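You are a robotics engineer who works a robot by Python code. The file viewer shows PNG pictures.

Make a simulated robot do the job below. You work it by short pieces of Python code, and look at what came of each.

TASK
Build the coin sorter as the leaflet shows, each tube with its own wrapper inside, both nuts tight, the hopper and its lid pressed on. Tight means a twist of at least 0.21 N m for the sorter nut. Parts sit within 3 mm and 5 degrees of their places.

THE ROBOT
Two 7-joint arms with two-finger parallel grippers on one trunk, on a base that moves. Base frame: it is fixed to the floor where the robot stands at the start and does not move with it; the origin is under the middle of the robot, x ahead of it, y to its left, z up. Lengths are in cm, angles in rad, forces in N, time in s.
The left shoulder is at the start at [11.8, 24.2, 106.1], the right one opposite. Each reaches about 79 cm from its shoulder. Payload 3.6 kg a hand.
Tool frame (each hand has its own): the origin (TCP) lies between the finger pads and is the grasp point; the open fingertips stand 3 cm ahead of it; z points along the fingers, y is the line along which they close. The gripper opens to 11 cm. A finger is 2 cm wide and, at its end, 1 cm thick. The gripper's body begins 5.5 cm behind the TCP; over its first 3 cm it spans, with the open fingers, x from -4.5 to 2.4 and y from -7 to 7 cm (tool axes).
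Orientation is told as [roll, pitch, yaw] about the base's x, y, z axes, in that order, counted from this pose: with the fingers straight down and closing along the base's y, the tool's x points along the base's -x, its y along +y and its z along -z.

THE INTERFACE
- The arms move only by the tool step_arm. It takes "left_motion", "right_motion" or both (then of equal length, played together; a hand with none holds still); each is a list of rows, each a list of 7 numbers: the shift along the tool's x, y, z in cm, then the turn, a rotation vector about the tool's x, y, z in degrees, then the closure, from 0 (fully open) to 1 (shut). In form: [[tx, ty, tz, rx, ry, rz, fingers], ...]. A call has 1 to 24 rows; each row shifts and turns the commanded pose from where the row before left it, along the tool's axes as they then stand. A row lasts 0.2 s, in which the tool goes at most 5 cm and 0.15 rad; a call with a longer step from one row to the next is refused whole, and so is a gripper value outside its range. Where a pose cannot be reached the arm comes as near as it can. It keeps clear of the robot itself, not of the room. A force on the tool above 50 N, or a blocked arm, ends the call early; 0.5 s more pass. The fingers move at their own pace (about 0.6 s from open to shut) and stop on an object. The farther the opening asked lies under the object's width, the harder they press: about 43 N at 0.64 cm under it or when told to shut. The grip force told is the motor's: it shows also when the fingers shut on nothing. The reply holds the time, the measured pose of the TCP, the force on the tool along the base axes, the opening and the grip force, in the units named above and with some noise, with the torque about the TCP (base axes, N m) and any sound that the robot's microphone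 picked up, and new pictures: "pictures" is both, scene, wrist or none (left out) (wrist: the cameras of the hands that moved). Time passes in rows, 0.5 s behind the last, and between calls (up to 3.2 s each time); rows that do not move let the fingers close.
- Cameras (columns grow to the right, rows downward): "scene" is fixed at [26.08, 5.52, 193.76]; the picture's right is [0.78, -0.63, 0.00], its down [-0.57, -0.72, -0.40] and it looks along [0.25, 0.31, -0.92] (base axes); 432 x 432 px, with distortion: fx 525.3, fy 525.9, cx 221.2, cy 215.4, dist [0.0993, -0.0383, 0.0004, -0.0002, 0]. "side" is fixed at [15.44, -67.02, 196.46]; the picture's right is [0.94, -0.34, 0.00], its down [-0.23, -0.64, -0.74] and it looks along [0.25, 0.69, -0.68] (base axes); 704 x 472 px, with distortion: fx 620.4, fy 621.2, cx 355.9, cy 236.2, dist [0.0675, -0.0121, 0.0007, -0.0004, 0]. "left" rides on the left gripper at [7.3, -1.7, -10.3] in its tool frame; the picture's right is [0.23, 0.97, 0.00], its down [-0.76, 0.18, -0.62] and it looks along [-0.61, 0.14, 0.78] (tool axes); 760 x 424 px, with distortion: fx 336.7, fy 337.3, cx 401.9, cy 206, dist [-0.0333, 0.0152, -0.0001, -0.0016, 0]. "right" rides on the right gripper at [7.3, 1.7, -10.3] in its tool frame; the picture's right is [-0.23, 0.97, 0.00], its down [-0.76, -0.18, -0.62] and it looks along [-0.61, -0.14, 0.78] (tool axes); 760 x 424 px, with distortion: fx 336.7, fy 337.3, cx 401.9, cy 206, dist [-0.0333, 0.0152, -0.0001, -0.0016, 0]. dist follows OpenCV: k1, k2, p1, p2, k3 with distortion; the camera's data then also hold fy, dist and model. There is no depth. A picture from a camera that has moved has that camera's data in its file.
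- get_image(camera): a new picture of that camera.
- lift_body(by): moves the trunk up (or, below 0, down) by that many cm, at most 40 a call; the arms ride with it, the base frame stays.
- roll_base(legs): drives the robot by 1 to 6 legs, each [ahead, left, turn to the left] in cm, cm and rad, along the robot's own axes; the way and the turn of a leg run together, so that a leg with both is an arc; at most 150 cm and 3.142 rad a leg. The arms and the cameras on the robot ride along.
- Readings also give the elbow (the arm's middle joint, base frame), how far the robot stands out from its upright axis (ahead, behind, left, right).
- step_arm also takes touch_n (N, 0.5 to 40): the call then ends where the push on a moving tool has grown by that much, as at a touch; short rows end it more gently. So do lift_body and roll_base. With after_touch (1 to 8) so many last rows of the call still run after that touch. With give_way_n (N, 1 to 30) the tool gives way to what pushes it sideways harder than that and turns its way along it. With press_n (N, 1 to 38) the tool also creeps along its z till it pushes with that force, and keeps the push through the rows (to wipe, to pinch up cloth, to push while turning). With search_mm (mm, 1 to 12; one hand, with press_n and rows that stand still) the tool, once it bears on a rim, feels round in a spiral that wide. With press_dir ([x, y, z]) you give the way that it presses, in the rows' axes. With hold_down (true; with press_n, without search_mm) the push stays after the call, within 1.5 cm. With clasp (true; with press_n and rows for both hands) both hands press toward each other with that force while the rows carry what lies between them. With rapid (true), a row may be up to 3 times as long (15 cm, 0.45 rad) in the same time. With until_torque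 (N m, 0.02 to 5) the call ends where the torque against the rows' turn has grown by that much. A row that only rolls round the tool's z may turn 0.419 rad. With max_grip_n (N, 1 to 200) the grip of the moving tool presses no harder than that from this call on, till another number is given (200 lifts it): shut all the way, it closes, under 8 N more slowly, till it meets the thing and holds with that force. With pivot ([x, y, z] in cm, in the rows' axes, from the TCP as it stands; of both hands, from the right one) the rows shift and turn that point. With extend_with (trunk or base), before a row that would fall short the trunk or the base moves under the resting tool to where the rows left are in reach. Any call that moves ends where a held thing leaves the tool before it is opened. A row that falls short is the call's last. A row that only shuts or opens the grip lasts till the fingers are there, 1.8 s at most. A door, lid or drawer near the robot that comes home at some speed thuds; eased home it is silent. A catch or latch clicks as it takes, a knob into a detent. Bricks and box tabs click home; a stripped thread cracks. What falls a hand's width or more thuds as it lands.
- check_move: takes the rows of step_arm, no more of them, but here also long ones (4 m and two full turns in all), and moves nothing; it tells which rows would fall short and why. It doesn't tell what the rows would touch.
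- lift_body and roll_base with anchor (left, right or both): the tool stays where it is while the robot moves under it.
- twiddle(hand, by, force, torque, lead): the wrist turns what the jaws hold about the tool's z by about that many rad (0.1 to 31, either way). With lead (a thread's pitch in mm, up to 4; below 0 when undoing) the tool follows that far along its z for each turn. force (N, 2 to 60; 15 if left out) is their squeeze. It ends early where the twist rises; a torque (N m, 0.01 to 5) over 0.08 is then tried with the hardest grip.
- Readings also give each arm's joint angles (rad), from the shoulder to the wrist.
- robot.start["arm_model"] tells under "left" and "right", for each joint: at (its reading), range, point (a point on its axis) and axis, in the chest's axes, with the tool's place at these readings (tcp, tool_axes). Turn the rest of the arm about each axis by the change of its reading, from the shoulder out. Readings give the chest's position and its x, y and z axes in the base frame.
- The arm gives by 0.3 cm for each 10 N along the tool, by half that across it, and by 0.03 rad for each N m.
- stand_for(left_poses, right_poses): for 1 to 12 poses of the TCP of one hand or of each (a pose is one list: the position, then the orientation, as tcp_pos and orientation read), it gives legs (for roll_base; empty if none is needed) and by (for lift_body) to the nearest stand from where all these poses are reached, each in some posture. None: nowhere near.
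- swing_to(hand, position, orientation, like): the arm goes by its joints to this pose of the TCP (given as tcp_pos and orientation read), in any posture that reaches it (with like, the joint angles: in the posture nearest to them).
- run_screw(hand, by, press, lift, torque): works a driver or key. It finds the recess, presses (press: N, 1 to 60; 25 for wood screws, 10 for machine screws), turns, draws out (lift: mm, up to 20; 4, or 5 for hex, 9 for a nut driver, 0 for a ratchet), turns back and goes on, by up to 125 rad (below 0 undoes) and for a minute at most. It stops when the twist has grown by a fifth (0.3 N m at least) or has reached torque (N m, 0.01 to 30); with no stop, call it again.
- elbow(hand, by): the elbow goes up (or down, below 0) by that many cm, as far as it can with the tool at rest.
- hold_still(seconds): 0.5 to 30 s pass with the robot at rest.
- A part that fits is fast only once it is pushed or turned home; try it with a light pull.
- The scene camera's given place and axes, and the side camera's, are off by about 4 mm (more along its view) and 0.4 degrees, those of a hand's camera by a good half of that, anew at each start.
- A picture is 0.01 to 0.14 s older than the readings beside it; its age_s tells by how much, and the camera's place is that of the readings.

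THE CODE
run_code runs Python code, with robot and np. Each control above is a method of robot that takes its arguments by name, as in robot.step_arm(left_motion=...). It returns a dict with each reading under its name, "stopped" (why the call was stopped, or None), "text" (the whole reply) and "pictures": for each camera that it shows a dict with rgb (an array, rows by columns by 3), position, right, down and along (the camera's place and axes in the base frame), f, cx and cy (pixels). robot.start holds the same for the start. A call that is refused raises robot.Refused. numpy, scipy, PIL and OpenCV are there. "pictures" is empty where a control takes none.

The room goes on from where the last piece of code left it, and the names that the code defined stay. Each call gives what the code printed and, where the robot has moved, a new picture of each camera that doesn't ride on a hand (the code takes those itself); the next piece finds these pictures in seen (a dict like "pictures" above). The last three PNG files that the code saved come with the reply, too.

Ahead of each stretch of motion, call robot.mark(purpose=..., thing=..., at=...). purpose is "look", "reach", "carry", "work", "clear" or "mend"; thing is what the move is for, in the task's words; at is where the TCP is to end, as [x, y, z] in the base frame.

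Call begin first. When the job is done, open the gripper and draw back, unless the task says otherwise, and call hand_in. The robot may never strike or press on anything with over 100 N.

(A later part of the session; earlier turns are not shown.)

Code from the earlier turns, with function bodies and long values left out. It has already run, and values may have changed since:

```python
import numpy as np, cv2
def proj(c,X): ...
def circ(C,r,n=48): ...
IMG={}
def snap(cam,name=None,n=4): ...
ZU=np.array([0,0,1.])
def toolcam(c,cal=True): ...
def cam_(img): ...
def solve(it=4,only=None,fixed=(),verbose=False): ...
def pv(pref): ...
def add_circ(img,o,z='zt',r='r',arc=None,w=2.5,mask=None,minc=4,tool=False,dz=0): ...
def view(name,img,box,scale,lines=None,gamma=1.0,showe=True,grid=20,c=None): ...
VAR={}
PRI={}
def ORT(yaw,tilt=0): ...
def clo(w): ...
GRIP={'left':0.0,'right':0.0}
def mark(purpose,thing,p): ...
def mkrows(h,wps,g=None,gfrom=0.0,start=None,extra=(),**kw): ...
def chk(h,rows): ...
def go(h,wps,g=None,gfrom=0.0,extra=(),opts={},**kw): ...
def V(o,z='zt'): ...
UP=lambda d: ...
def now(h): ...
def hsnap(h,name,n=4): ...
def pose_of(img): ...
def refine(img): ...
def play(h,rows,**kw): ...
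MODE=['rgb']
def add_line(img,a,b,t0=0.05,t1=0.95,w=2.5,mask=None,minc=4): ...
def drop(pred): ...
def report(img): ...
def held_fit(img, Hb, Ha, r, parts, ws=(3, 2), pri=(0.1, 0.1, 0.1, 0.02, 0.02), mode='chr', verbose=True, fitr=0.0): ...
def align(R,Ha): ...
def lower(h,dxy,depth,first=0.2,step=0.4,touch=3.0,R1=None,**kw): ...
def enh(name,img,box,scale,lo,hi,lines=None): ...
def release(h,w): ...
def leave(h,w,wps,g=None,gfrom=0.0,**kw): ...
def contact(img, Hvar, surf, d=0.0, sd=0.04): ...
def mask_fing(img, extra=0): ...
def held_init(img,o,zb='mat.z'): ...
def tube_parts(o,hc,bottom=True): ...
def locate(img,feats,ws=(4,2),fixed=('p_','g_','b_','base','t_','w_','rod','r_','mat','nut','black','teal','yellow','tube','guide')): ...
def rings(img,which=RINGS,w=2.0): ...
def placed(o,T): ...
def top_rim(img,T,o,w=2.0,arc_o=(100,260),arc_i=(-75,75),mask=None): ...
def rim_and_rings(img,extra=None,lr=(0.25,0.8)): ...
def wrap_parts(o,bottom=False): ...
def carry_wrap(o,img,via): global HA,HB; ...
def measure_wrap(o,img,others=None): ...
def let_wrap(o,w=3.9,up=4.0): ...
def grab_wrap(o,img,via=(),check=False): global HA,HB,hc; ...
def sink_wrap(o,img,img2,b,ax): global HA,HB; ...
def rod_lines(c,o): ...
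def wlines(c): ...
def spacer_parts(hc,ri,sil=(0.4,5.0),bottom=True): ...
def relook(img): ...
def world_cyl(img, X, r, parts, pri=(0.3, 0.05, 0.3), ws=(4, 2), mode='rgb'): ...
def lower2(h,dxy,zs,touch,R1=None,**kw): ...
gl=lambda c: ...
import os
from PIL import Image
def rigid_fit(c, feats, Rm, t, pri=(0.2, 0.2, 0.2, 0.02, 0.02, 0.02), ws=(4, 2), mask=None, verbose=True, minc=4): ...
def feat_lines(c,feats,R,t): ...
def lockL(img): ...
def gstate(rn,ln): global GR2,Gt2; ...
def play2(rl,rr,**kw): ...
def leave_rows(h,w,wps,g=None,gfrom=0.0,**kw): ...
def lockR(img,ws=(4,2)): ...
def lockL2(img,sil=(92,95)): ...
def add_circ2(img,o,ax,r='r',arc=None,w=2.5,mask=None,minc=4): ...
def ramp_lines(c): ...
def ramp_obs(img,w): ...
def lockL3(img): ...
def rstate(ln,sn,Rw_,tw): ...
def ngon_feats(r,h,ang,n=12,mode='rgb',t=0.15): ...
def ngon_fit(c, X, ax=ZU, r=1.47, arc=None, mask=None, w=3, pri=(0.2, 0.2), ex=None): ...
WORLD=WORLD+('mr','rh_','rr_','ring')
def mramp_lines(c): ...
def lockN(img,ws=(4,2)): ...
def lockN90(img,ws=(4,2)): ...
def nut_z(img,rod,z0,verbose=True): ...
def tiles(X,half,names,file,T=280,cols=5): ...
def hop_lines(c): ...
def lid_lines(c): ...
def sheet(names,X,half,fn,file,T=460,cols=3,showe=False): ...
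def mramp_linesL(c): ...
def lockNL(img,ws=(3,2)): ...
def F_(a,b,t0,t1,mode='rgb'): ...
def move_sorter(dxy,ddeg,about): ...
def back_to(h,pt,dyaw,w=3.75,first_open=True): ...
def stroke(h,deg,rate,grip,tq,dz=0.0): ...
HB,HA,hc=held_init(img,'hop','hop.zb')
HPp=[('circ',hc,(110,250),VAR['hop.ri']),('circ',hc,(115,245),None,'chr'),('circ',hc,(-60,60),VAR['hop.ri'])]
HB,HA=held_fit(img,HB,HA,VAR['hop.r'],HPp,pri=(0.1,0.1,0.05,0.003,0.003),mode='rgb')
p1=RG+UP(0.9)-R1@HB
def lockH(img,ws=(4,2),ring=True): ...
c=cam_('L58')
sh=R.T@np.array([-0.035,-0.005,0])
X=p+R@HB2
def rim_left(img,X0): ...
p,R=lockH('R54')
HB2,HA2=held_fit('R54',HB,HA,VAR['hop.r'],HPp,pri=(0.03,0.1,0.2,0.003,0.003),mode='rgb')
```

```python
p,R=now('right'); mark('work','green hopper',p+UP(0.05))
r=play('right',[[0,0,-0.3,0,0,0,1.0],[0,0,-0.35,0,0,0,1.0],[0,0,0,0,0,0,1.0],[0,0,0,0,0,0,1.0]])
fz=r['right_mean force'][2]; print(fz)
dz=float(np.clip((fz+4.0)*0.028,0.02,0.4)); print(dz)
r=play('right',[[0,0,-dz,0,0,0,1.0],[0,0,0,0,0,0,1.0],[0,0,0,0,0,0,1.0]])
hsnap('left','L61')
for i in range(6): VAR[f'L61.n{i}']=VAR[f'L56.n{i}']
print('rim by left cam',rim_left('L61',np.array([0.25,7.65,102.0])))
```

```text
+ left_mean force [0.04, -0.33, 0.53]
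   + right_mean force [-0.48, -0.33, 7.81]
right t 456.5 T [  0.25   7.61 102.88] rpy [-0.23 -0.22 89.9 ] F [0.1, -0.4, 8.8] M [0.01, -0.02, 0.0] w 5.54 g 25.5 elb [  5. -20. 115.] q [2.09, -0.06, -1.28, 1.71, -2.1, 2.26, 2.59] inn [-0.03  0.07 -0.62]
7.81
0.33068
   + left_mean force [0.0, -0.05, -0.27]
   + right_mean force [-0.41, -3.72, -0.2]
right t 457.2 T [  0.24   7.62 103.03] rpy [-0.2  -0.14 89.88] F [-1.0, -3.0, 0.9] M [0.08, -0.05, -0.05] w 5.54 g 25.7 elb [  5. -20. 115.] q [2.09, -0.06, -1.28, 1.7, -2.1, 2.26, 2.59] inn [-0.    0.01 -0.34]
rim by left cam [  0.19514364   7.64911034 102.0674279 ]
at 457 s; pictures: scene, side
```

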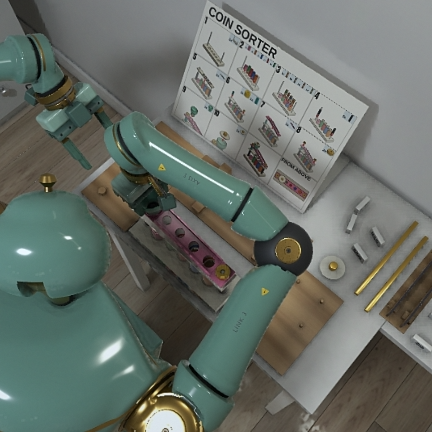

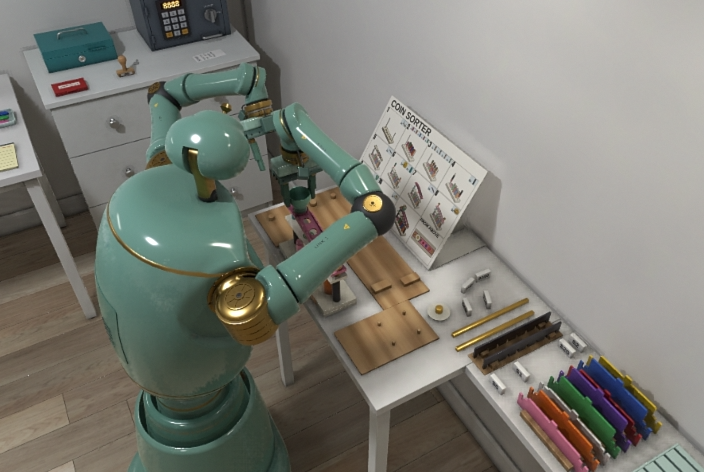

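```python
p,R=now('right'); sh=R.T@np.array([-0.012,-0.045,0])
r=play('right',[[float(sh[0]),float(sh[1]),-0.17,0,0,0,1.0],[0,0,0,0,0,0,1.0],[0,0,0,0,0,0,1.0]])
hsnap('left','L62')
for i in range(6): VAR[f'L62.n{i}']=VAR[f'L56.n{i}']
print('rim by left cam',rim_left('L62',np.array([0.25,7.65,102.0])))
```

```text
+ left_mean force [0.22, -0.18, 0.08]
   + right_mean force [-0.75, 0.01, -5.13]
right t 457.9 T [  0.24   7.59 103.07] rpy [-0.16 -0.12 89.88] F [-1.1, -0.2, -5.5] M [0.15, -0.12, -0.03] w 5.54 g 25.2 elb [  5. -20. 115.] q [2.09, -0.06, -1.28, 1.71, -2.1, 2.26, 2.59] inn [ 0.02  0.04 -0.33]
rim by left cam [  0.18444233   7.64892849 102.0758975 ]
at 458 s; pictures: scene, side
```

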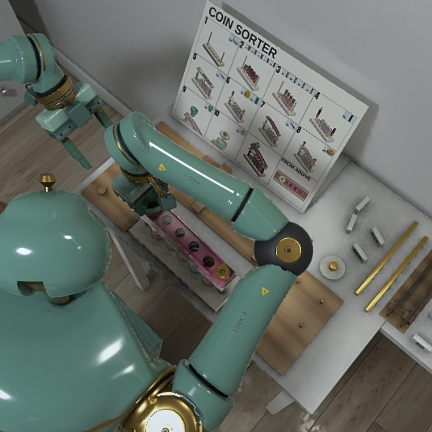

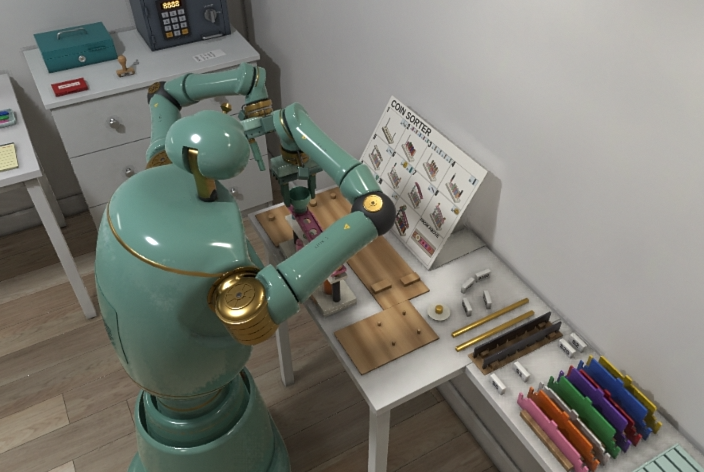

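```python
hsnap('right','R55'); p,R=lockH('R55')
RIMF=[('c',np.zeros(3),VAR['hop.ri'],ZU,[(-60,60),(110,250)],'rgb'),('c',np.zeros(3),VAR['hop.r']-0.02,ZU,(115,245),'chr')]
_,RIM=rigid_fit(cam_('R55'),RIMF,np.eye(3),np.array([0.35,7.62,102.15]),pri=(0.2,0.2,0.1,1e-3,1e-3,1e-3),ws=(5,2),mask=mask_fing('R55')); print('rim',RIM,'tcp',p,now('right')[0])
p,R=now('right'); pL=V('lid',83.82)
mark('clear','green hopper',p+UP(4))
wps=[(p+UP(3.6),R),(np.array([5.0,-1.0,107.0]),ORT(90)),(np.array([18.5,-23.5,96]),ORT(90)),(pL+UP(6),ORT(90)),(pL+UP(2.5),ORT(90))]
rows,ps=leave_rows('right',7.2,wps,g=clo(3.8),gfrom=0.3); print(np.round([q[0] for q in ps],1)); assert chk('right',rows)
mark('reach','lid',pL)
r=play('right',rows)
hsnap('right','R56'); hsnap('left','L63'); snap('scene','S40',10); snap('side','D40',10)
img='R56'
for w in (4,2):
    MODE[0]='rgb'; add_circ(img,'lid',z='zd',r='rd',w=w,minc=3,mask=mask_fing(img))
    MODE[0]='chr'; add_circ(img,'lid',z='zd',w=w,arc=(-80,80)); add_circ(img,'lid',w=w,arc=(100,260)); MODE[0]='rgb'
    solve(3,only=lambda k:k[0]==img,fixed=WORLD+('hop','lid'))
report(img); pv(img)
view('a.png',img,(300,40,500,230),5,lines=lid_lines(cam_(img)))
for i in range(6): VAR[f'L63.n{i}']=VAR[f'L56.n{i}']
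RIML=rim_left('L63',np.array([0.2,7.65,102.07])); print('rim left',RIML)
view('b.png','L63',(320,110,430,260),7,showe=False)
```

```text
R55 {'c2:mrh_green:r': (48, 0.87, 1.31), 'l:mrr_FL:mrr_FR': (29, 0.04, 0.92), 'l:mrr_NL:mrr_NR': (22, 0.45, 0.49), 'l:b_NL:b_NR': (33, -0.57, 0.59), 'l:b_NL:b_FL': (5, -0.1, 0.19)}
rigid d [ 0.001 -0.012  0.087] deg [-0.    0.02 -0.  ] sd [0.009 0.014 0.019] [0.06 0.06 0.06] res [('c', 47, 0.42, 0.72), ('c', 30, -0.14, 0.18)]
rim [  0.3505709    7.60837704 102.23716206] tcp [  0.35444871   7.58644844 103.01766893] [  0.23881023   7.58945932 103.07186528]
[[  0.2   7.6 104.2]
 [  0.6   6.9 106.5]
 [  2.2   4.1 106.8]
 [  3.8   1.2 106.9]
 [  5.4  -1.7 106.6]
 [  7.   -4.4 105.4]
 [  8.6  -7.  104. ]
 [ 10.2  -9.7 102.7]
 [ 11.8 -12.4 101.4]
 [ 13.4 -15.  100.1]
 [ 15.  -17.7  98.8]
 [ 16.6 -20.4  97.5]
 [ 18.2 -22.9  96.1]
 [ 19.4 -24.3  93.5]
 [ 20.4 -25.2  90.4]
 [ 20.7 -25.5  87.4]
 [ 20.7 -25.5  86.3]]
right t 463.0 T [ 20.62 -25.65  86.31] rpy [ 0.12 -0.   89.88] F [-0.4, -0.1, 0.4] M [-0.01, -0.03, 0.04] w 3.8 g 0.0 elb [ -1. -45. 106.] q [1.83, 0.79, -1.57, 1.61, -2.19, 1.89, 1.78] inn [-0.05 -0.19 -0.01]
R56 {'c:lid:zd:rd': (64, -0.29, 0.39), 'c:lid:zd:r': (21, 0.3, 0.32), 'c:lid:zt:r': (21, 0.54, 0.57)}
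R56 n0=0.059(0.018) n1=-0.081(0.018) n2=-0.001(0.029) n3=-0.000(0.001) n4=0.000(0.001) n5=0.000(0.001)
rim left [  0.14344098   7.64718558 102.0918065 ]
at 463 s; pictures: scene, side, a.png, b.png
```

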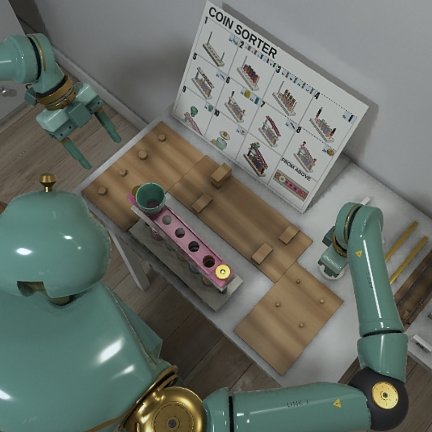

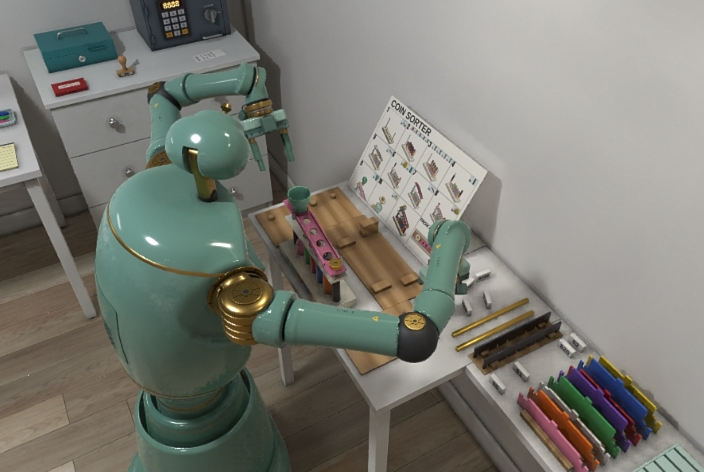

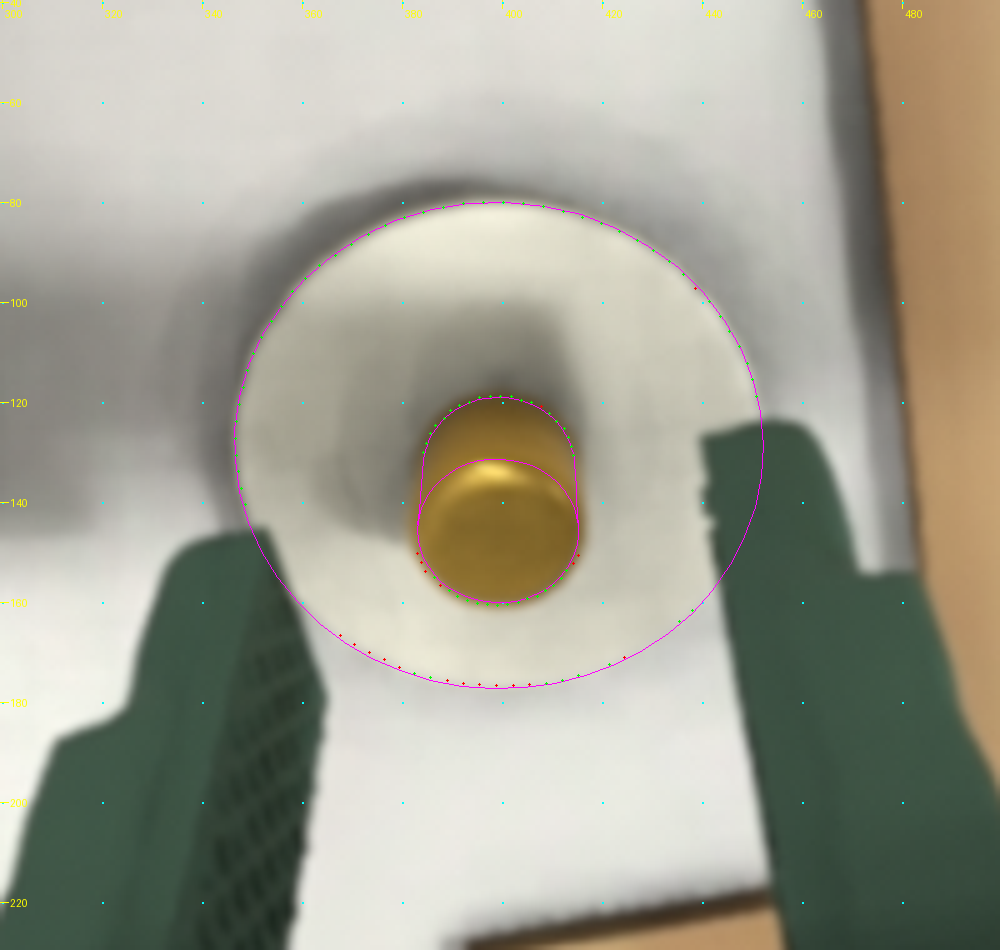

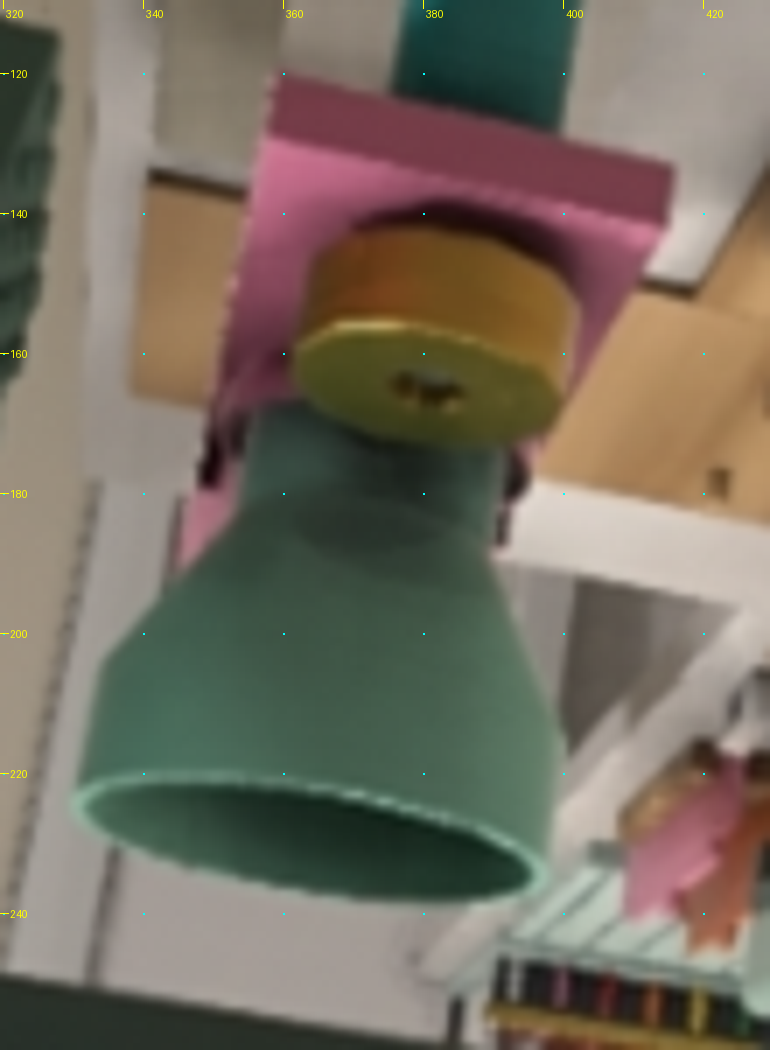

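```python
def lockL4(img):
    for w in (3,1.5):
        add_line(img,'b_FL','b_FR',0.05,0.5,w=w); add_line(img,'pc_NL','pc_FL',w=w); add_line(img,'mrc_NL','mrc_FL',w=w); add_line(img,'pc_NL','pc_NR',0.02,0.2,w=w)
        solve(3,only=lambda k:k[0]==img and 'lid' not in k[1],fixed=WORLD)
    report(img); pv(img)
d=np.abs(IMG['L63']['rgb']-IMG['L56']['rgb']).mean(2)
w_=(slice(50,160),slice(345,430))
g=lambda n:np.float32(IMG[n]['rgb'].mean(2))
for n in ['L57','L58','L59','L60','L61','L62','L63']:
    out=[]
    for w_ in [(slice(60,160),slice(350,430)),(slice(20,170),slice(450,560))]:
        M=np.eye(2,3,dtype=np.float32); cc,M=cv2.findTransformECC(g('L56')[w_],g(n)[w_],M,cv2.MOTION_TRANSLATION); out.append(M[:,2].round(2))
    print(n,out)
Xf,rf=world_cyl('L63',np.array([0.25,7.65,96.65]),1.56,[('sil',0.8,1.4,(1,-1))],pri=(0.3,0.01,0.01)); print('foot',Xf,rf)
Xt,rt=world_cyl('L63',np.array([0.2,7.65,96.65]),2.8,[('sil',4.2,5.2,(1,-1))],pri=(0.3,0.01,0.01)); print('top',Xt,rt)
Xt,rt=world_cyl('L57',np.array([0.4,7.8,97.85]),1.56,[('sil',0.8,1.4,(1,-1))],pri=(0.3,0.01,0.01)); print('foot in the air',Xt,rt)
_,t_=rigid_fit(cam_('L56'),[('c',np.zeros(3),1.80,ZU,[(60,120),(240,300)],'rgb')],np.eye(3),V('mring'),pri=(0.2,0.01,0.02,1e-3,1e-3,1e-3),ws=(2,1.5),minc=3); print('ring by left',t_)
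RS=[('c',np.zeros(3),1.9,ZU,None,'rgb')]
c=cam_('S40'); _,t1=rigid_fit(c,[('c',np.zeros(3),2.6,ZU,None,'rgb')],np.eye(3),np.array([0.3,7.65,102.1]),pri=(0.3,0.3,0.01,1e-3,1e-3,1e-3),ws=(2,1)); print('rim by scene',t1)
sheet(['S39','S40'],V('mring',99),6,lambda c:[proj(c,circ(V('mring'),1.9)),proj(c,circ(V('mring',102.1),2.7))],'a.png',T=700,cols=2)
ims=[]
for n in ['L56','L63']:
    view('_t.png',n,(345,155,405,195),14,lines=[proj(cam_(n),circ(V('mring'),1.826))],gamma=0.6,showe=False); ims.append(np.array(Image.open('_t.png')))
os.remove('_t.png'); Image.fromarray(np.vstack(ims)).save('b.png')
```

```text
L57 [array([0.42, 0.01], dtype=float32), array([-0.11, -0.03], dtype=float32)]
L58 [array([ 0.68, -0.1 ], dtype=float32), array([-0.03, -0.01], dtype=float32)]
L59 [array([ 0.89, -0.02], dtype=float32), array([0.04, 0.  ], dtype=float32)]
L60 [array([ 1.47, -0.3 ], dtype=float32), array([ 0.19, -0.06], dtype=float32)]
L61 [array([ 0.79, -0.79], dtype=float32), array([-0.09, -0.32], dtype=float32)]
L62 [array([ 0.3 , -0.25], dtype=float32), array([-0.22, -0.17], dtype=float32)]
L63 [array([-0.11, -0.26], dtype=float32), array([-0.19, -0.11], dtype=float32)]
foot [ 0.22799401  7.65010752 96.65      ] 1.657860128311487
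top [ 0.10577739  7.64987522 96.65      ] 2.7647112456358767
foot in the air [ 0.40173198  7.79998903 97.85      ] 1.5551762644820353
rigid d [-0.057 -0.003  0.01 ] deg [ 0.  0. -0.] sd [0.015 0.01  0.015] [0.06 0.06 0.06] res [('c', 22, -0.48, 0.4)]
ring by left [ 0.21993257  7.67572049 97.14190795]
rigid d [ 0.072 -0.106 -0.   ] deg [-0.  0.  0.] sd [0.031 0.033 0.01 ] [0.06 0.06 0.06] res [('c', 42, -0.24, 0.14)]
rim by scene [  0.37241029   7.54364696 102.09972296]
at 463 s; pictures: a.png, b.png
```

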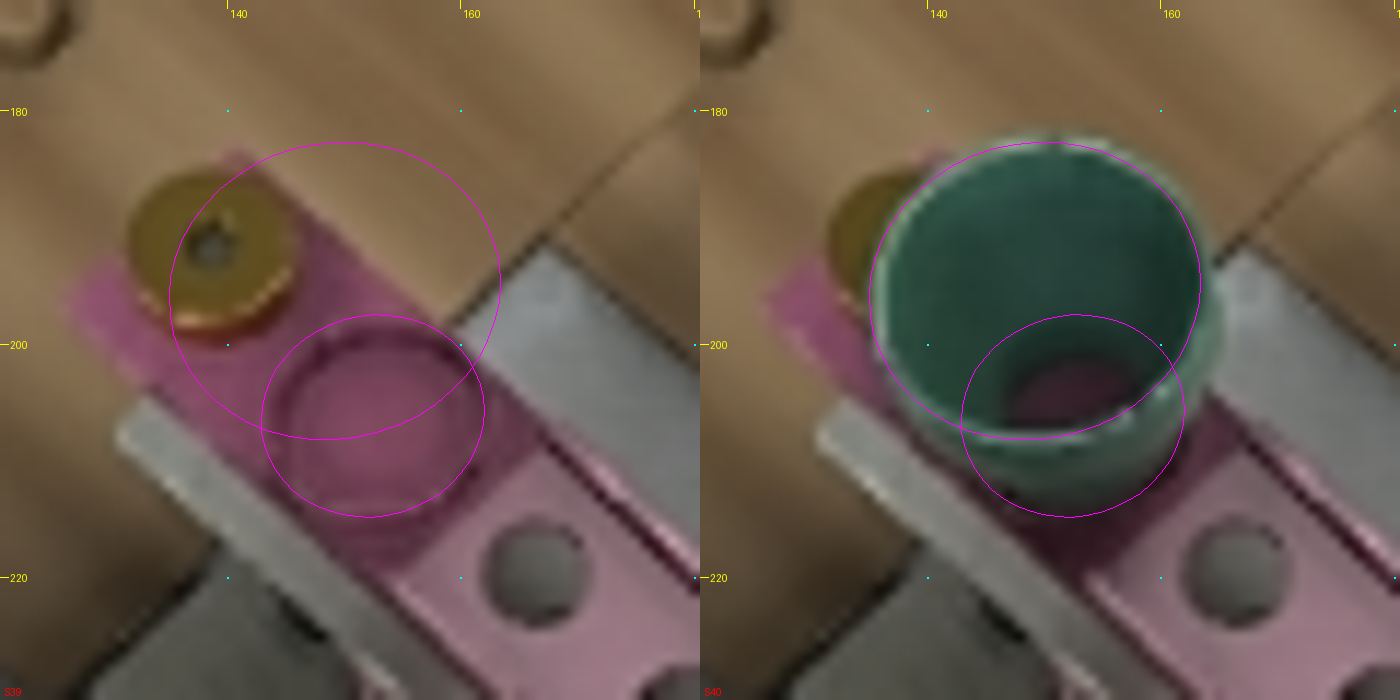

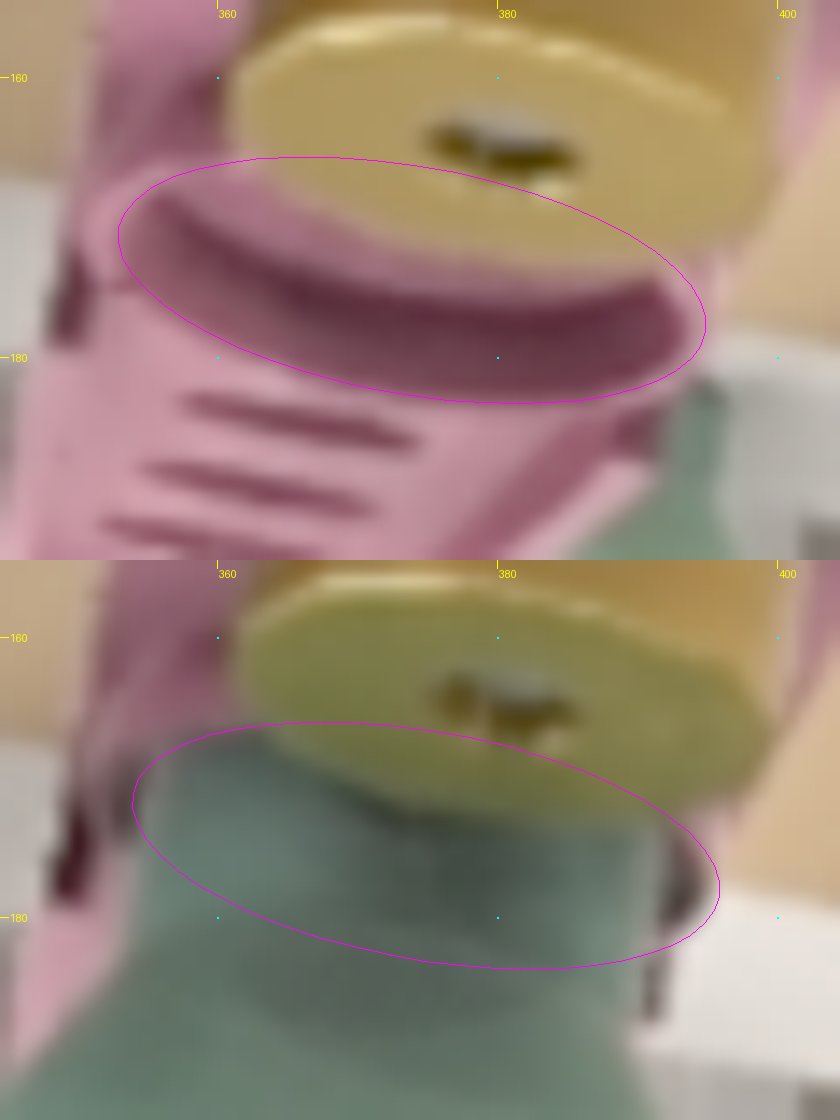

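```python
def sameL(n):
    for k in ['position','right','down','along']: IMG[n][k]=IMG['L56'][k].copy()
    for i in range(6): VAR[f'{n}.n{i}']=VAR[f'L56.n{i}']
for n in ['L57','L58','L59','L60','L61','L62','L63']:
    sameL(n); print(n,rim_left(n,np.array([0.25,7.65 if n!='L57' else 7.8,102.1 if n!='L57' else 103.3])).round(3))
Xf,rf=world_cyl('L63',np.array([0.25,7.65,96.65]),1.56,[('sil',0.8,1.4,(1,-1))],pri=(0.3,0.01,0.01)); print('foot',Xf,rf)
Xt,rt=world_cyl('L63',np.array([0.2,7.65,96.65]),2.8,[('sil',4.2,5.2,(1,-1))],pri=(0.3,0.01,0.01)); print('top',Xt,rt)
RIML=rim_left('L63',np.array([0.2,7.65,102.07]))
ims=[]
for n,y0 in [('L57',168),('L63',155)]:
    view('_t.png',n,(340,y0,405,y0+40),14,gamma=0.55,showe=False); ims.append(np.array(Image.open('_t.png')))
os.remove('_t.png'); Image.fromarray(np.vstack(ims)).save('b.png')
view('a.png','R42',(630,110,700,170),14,gamma=0.8,showe=False)
```

```text
L57 [  0.371   7.799 103.28 ]
L58 [  0.253   7.65  102.096]
L59 [  0.278   7.649 102.094]
L60 [  0.303   7.649 102.067]
L61 [  0.263   7.65  102.054]
L62 [  0.26    7.65  102.078]
L63 [  0.228   7.648 102.1  ]
foot [ 0.1844444   7.65012466 96.65      ] 1.7914777863802724
top [ 0.19839411  7.64987862 96.65      ] 2.7632020446526684
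at 463 s; pictures: b.png, a.png
```

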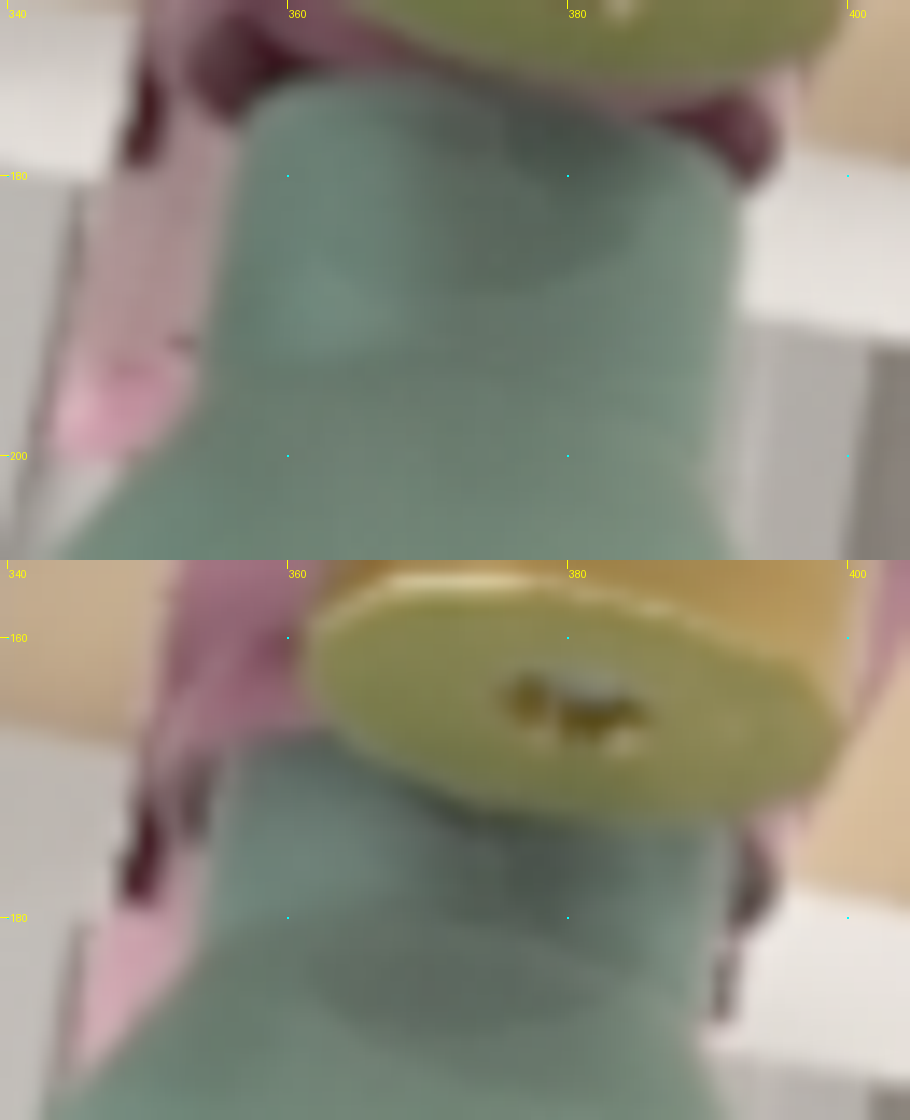

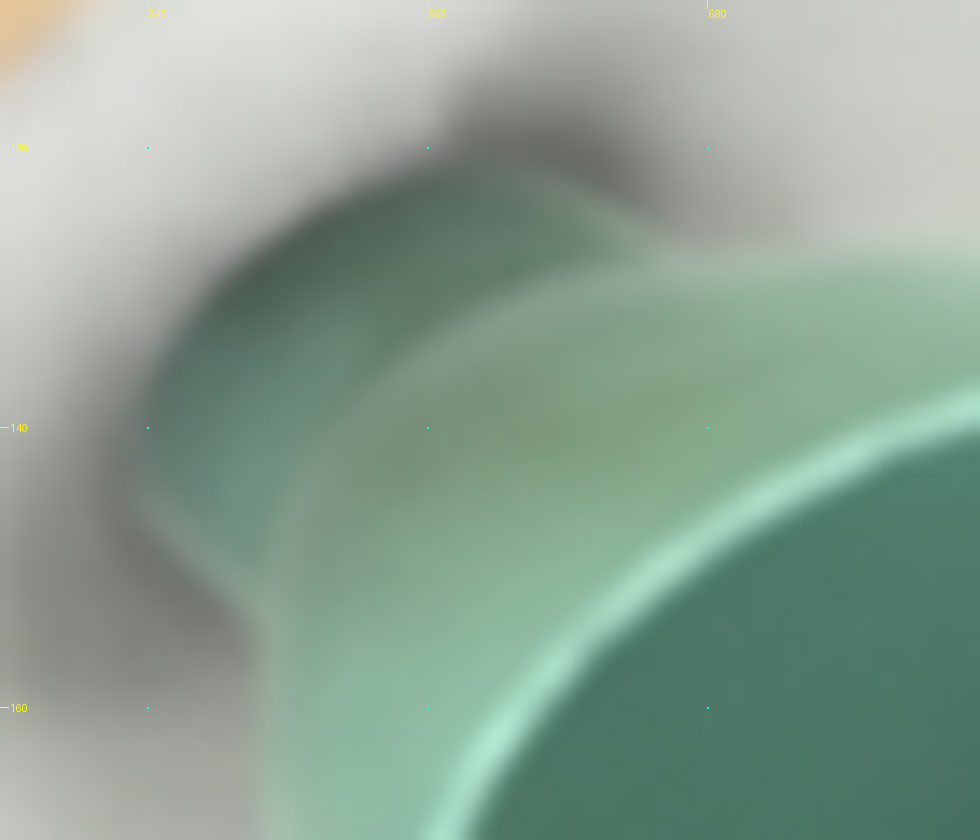

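```python
refine('R56'); mark('reach','lid',pL)
r=go('right',[(pL,ORT(90))],extra=[GRIP['right'],1.0],opts=dict(max_grip_n=35),step=1.5)
hsnap('right','R57'); img='R57'; p,R=pose_of(img)
LF=[('c',np.zeros(3),VAR['lid.rd']-0.01,ZU,None,'rgb'),('c',np.zeros(3),0.81,ZU,(-60,60),'chr'),('c',UP(VAR['lid.zt']-VAR['lid.zd']),0.82,ZU,(120,240),'chr')]
LR,Lt=rigid_fit(toolcam(IMG[img]),LF,R.T,R.T@(V('lid','zd')-p),mask=mask_fing(img),pri=(0.15,0.15,0.06,0.004,0.004,1e-4),minc=3); print(Lt)
assert 1.4<r['right_gripper_width']<1.8
c=toolcam(IMG[img]); view('a.png',img,(310,60,490,240),5,lines=feat_lines(c,LF,LR,Lt),c=c,showe=False)
R1=ORT(90); p1=np.array([0.30,7.61,102.12+0.75+0.6])-R1@Lt; p0,Rn=now('right'); print(p1)
mark('carry','lid',p1-UP(1.1))
wps=[(p0+UP(4),Rn),(np.array([13.0,-15,103]),R1),(np.array([3.0,2.5,108.6]),R1),(p1+UP(1.0),R1),(p1,R1)]
rows,ps=mkrows('right',wps); print(np.round([q[0] for q in ps],1))
r=go('right',wps)
hsnap('right','R58'); hsnap('left','L64'); sameL('L64'); img='R58'
for i in range(3): PRI[f'R58.n{i}']=(0,0.15)
p,R=lockH(img); LR2,Lt2=rigid_fit(toolcam(IMG[img]),LF,LR,Lt,mask=mask_fing(img),pri=(0.15,0.15,0.03,0.02,0.004,1e-4),minc=3)
X=p+R@Lt; print('lid',X,p+R@Lt2,'rim',RIM)
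c=cam_(img); view('b.png',img,(290,0,510,240),4.5,lines=[proj(c,circ(RIM,2.8))],showe=False)
c=cam_('L64'); view('c.png','L64',(315,190,420,265),10,lines=[proj(c,circ(RIML,2.8))],showe=False)
```

```text
refine [-0.075 -0.047 -0.048]
6 rows -> [ 20.66 -25.5   83.82]
   + left_mean force [-0.21, -0.16, 0.03]
   + right_mean force [-0.14, -0.11, 0.63]
right t 465.2 T [ 20.74 -25.43  83.84] rpy [1.600e-01 1.000e-02 8.995e+01] F [0.0, -0.1, 0.8] M [-0.03, 0.02, 0.03] w 1.63 g 32.0 elb [ -1. -45. 105.] q [1.78, 0.77, -1.57, 1.6, -2.2, 1.84, 1.81] inn [0.21 0.19 0.06]
rigid d [ 0.068 -0.05   0.038] deg [ 0.    0.06 -0.  ] sd [0.007 0.011 0.021] [0.21 0.22 0.01] res [('c', 54, -0.13, 0.53), ('c', 14, 0.23, 0.19), ('c', 12, 0.14, 0.13)]
[1.20506064e-01 2.58563231e-03 3.14806901e+00]
[  0.30258563   7.73050606 106.61806901]
[[ 20.7 -25.4  85. ]
 [ 20.5 -25.1  87.9]
 [ 19.4 -23.6  90.5]
 [ 18.1 -21.8  93.1]
 [ 16.8 -20.1  95.6]
 [ 15.5 -18.3  98.1]
 [ 14.2 -16.6 100.7]
 [ 12.8 -14.6 102.9]
 [ 11.3 -12.  104. ]
 [  9.7  -9.2 104.9]
 [  8.1  -6.4 105.8]
 [  6.5  -3.6 106.7]
 [  4.9  -0.8 107.6]
 [  3.3   2.  108.3]
 [  1.7   4.9 108.1]
 [  0.5   7.3 107.3]
 [  0.3   7.7 106.6]]
17 rows -> [  0.3    7.73 106.62]
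right t 469.0 T [  0.23   7.8  106.48] rpy [ 5.000e-02 -0.000e+00  9.004e+01] F [0.6, 0.2, -0.1] M [0.01, 0.01, 0.04] w 1.63 g 31.5 elb [  4. -20. 117.] q [2.2, -0.07, -1.26, 1.63, -2.03, 2.29, 2.53] inn [-0.09  0.09 -0.17]
R58 {'c2:mrh_green:r': (43, 1.03, 1.33), 'l:mrr_FL:mrr_FR': (20, 1.05, 0.99), 'l:mrr_NL:mrr_NR': (14, 0.13, 0.18), 'l:b_NL:b_NR': (27, -0.48, 0.48), 'l:b_NL:b_FL': (5, -0.13, 1.04)}
rigid d [-0.015 -0.034  0.045] deg [-0.36  0.09 -0.  ] sd [0.007 0.012 0.02 ] [0.38 0.22 0.01] res [('c', 53, 0.36, 1.14), ('c', 14, -0.06, 0.21), ('c', 12, 0.12, 0.14)]
lid [  0.25963176   7.63445819 103.61100818] [  0.24480651   7.5999256  103.65639229] rim [  0.3505709    7.60837704 102.23716206]
at 469 s; pictures: scene, side, a.png, b.png, c.png
```

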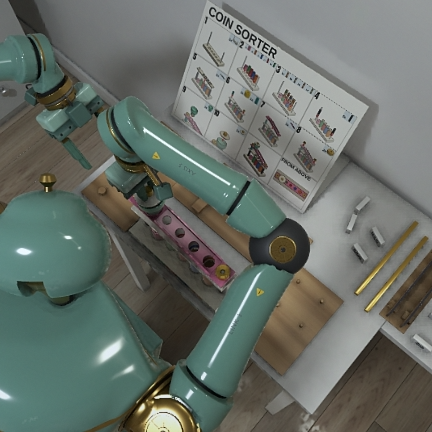

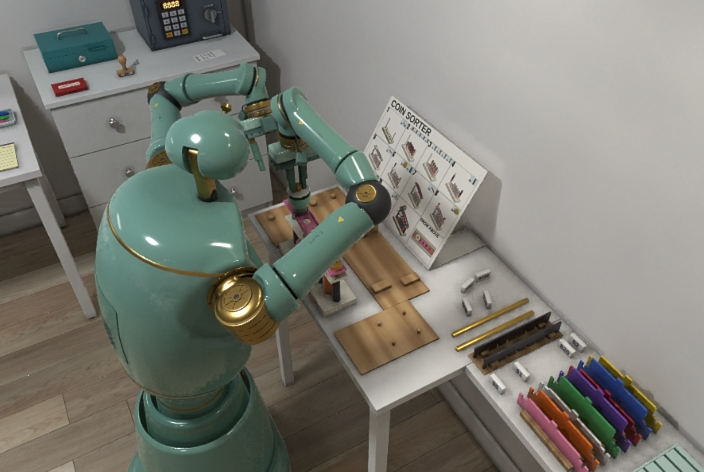

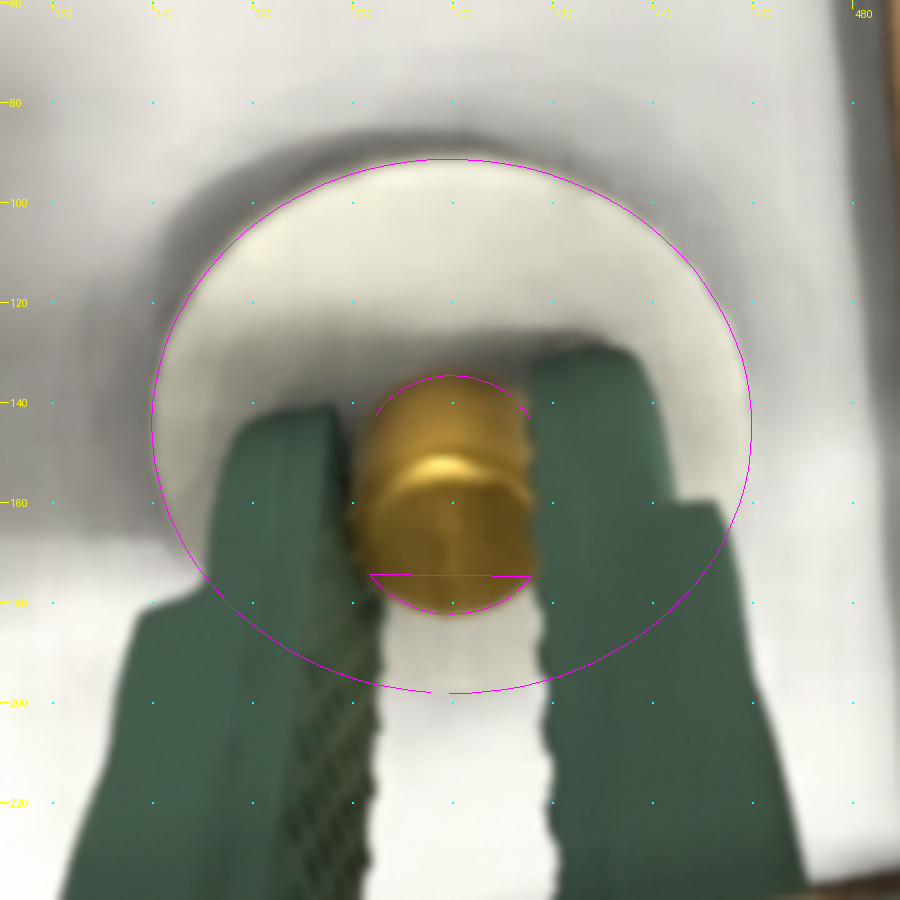

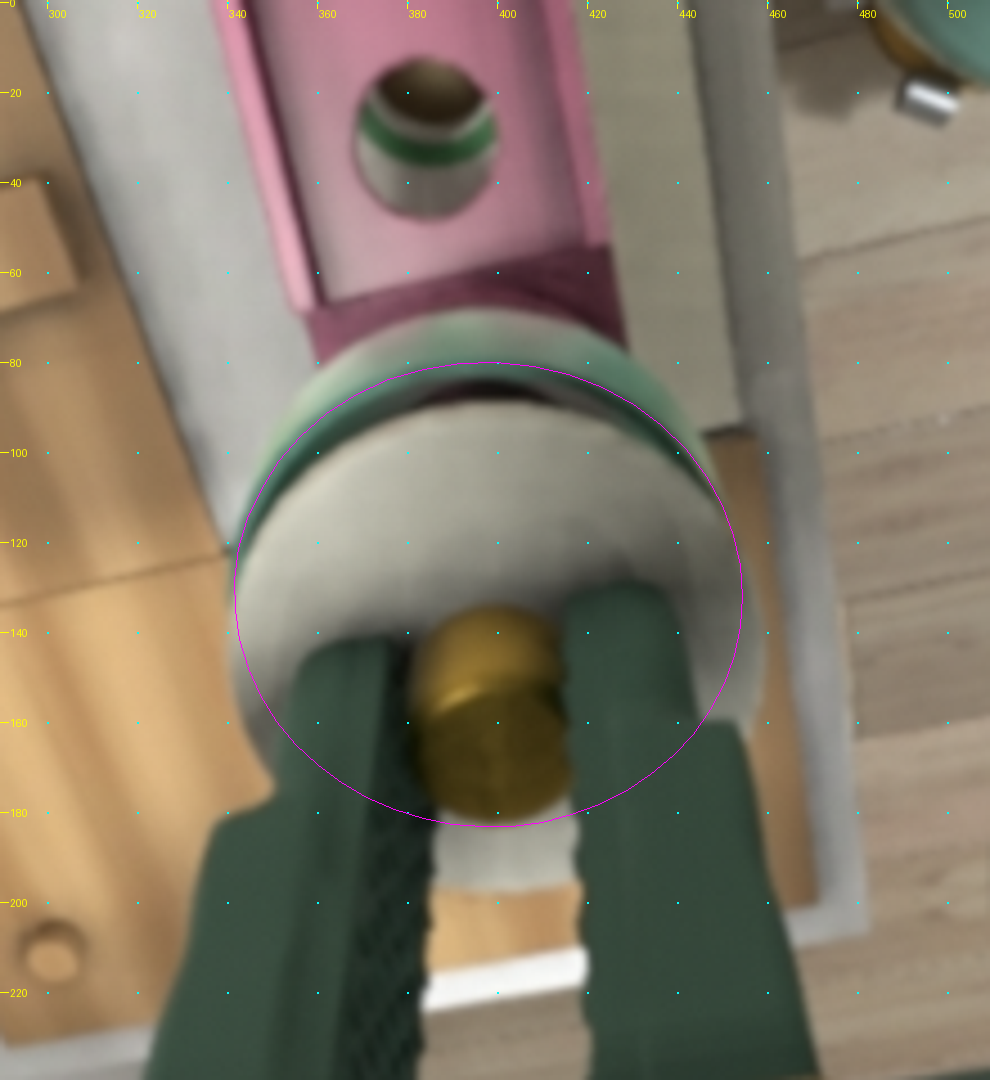

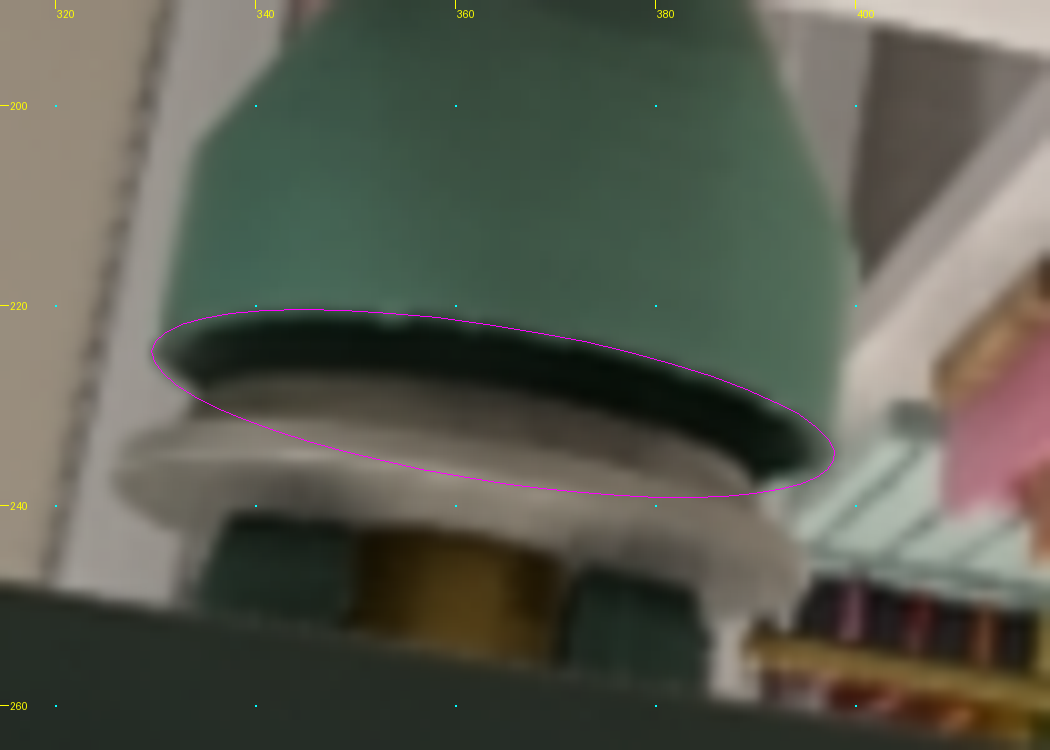

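```python
mark('carry','lid',p1-UP(1.1))
r=lower2('right',(0.12,-0.01),[0.1,0.3,0.5,0.7,0.85,1.0,1.15,1.3,1.45,1.6],4.0)
hsnap('right','R59'); hsnap('left','L65'); sameL('L65')
p,R=lockH('R59'); print('lid',p+R@Lt,'rim',RIM)
c=cam_('L65'); view('c.png','L65',(315,190,420,265),10,showe=False)
```

```text
> heard: pop
   + heard pop
   + stopped in row 5 (right hand) the force on the tool changed by as much as was asked; the commanded pose now lies on the row's line, as far along as the tool got
   STOPPED stopped in row 5 (right hand): the force on the tool changed by as much as was asked; the commanded pose now lies on the row's line, as far along as the tool got
right t 470.6 T [  0.31   7.9  105.94] rpy [ 5.000e-02 -3.000e-02  8.992e+01] F [-0.3, 0.0, -0.6] M [-0.03, -0.02, -0.02] w 1.63 g 31.9 elb [  4. -20. 117.] q [2.18, -0.07, -1.27, 1.64, -2.04, 2.28, 2.54] inn [-0.09  0.09 -0.17]
went [ 0.07  0.1  -0.54]
R59 {'c2:mrh_green:r': (44, 1.11, 1.14), 'l:mrr_FL:mrr_FR': (15, 0.44, 0.48), 'l:mrr_NL:mrr_NR': (15, 0.64, 0.61), 'l:b_NL:b_NR': (28, -0.52, 0.52), 'l:b_NL:b_FL': (4, -0.15, 0.23)}
lid [  0.40164617   7.68515471 102.79513982] rim [  0.3505709    7.60837704 102.23716206]
at 471 s; pictures: scene, side, c.png
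```

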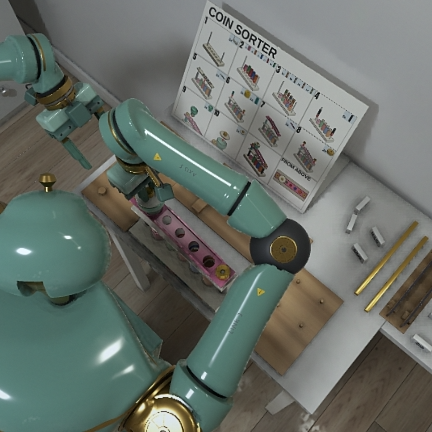

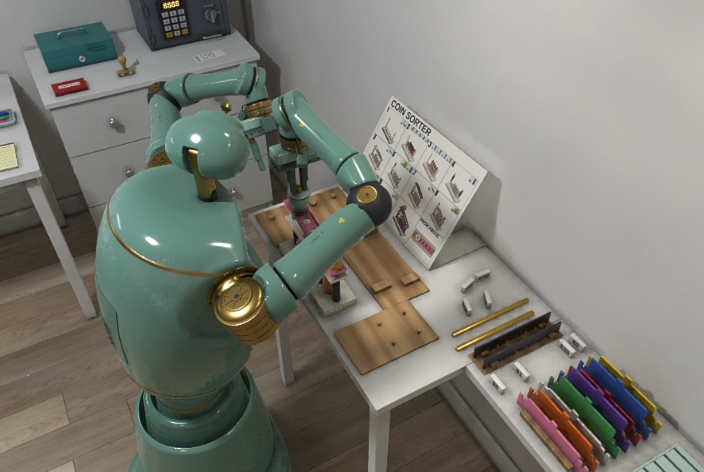

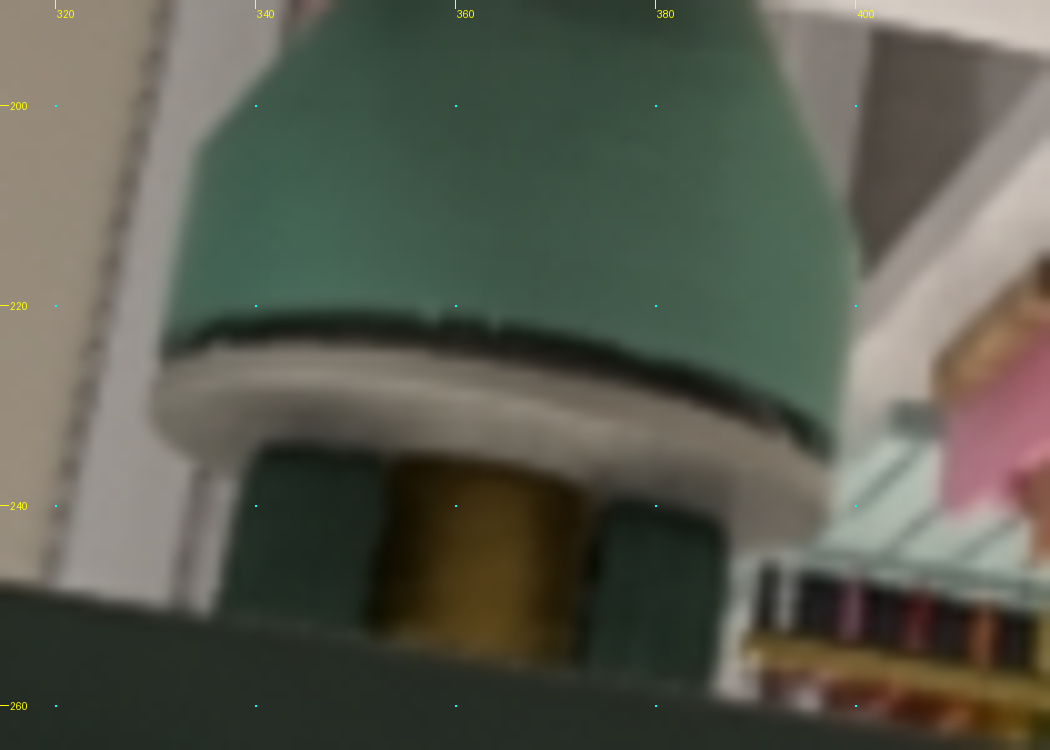

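```python
p,R=now('right'); mark('work','lid',p-UP(0.25))
r=play('right',[[0,0,0.15,0,0,0,1.0]]*2+[[0,0,0,0,0,0,1.0]]*5,press_n=15)
hsnap('right','R60'); hsnap('left','L66'); sameL('L66')
p,R=lockH('R60'); LR2,Lt2=rigid_fit(toolcam(IMG['R60']),LF,LR,Lt,mask=mask_fing('R60'),pri=(0.05,0.15,0.2,0.02,0.004,1e-4),minc=3); print('lid',p+R@Lt,p+R@Lt2,'rim',RIM)
c=cam_('L66'); view('c.png','L66',(315,150,420,265),9,showe=False)
```

```text
> heard: snap
   + heard snap
   + left_mean force [0.03, 0.16, 0.01]
   + right_mean force [1.71, -2.34, 15.06]
right t 472.1 T [  0.36   7.77 105.51] rpy [-0.18  0.12 89.93] F [2.2, -2.3, 14.1] M [-0.15, -0.04, 0.01] w 1.63 g 31.2 elb [  4. -20. 117.] q [2.18, -0.07, -1.27, 1.65, -2.04, 2.27, 2.55] inn [-0.09  0.09 -0.17]
R60 {'c2:mrh_green:r': (44, 0.9, 1.24), 'l:mrr_FL:mrr_FR': (23, 1.66, 1.39), 'l:mrr_NL:mrr_NR': (16, 0.09, 0.16), 'l:b_NL:b_NR': (29, -0.81, 0.78), 'l:b_NL:b_FL': (4, -0.08, 0.41)}
rigid d [-0.005 -0.043  0.065] deg [-0.6   0.08 -0.  ] sd [0.008 0.014 0.025] [0.38 0.22 0.01] res [('c', 54, -0.14, 0.92), ('c', 14, 0.04, 0.12), ('c', 12, 0.08, 0.15)]
lid [  0.34692328   7.60856232 102.48885787] [  0.34157516   7.56526585 102.55342419] rim [  0.3505709    7.60837704 102.23716206]
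at 472 s; pictures: scene, side, c.png
```

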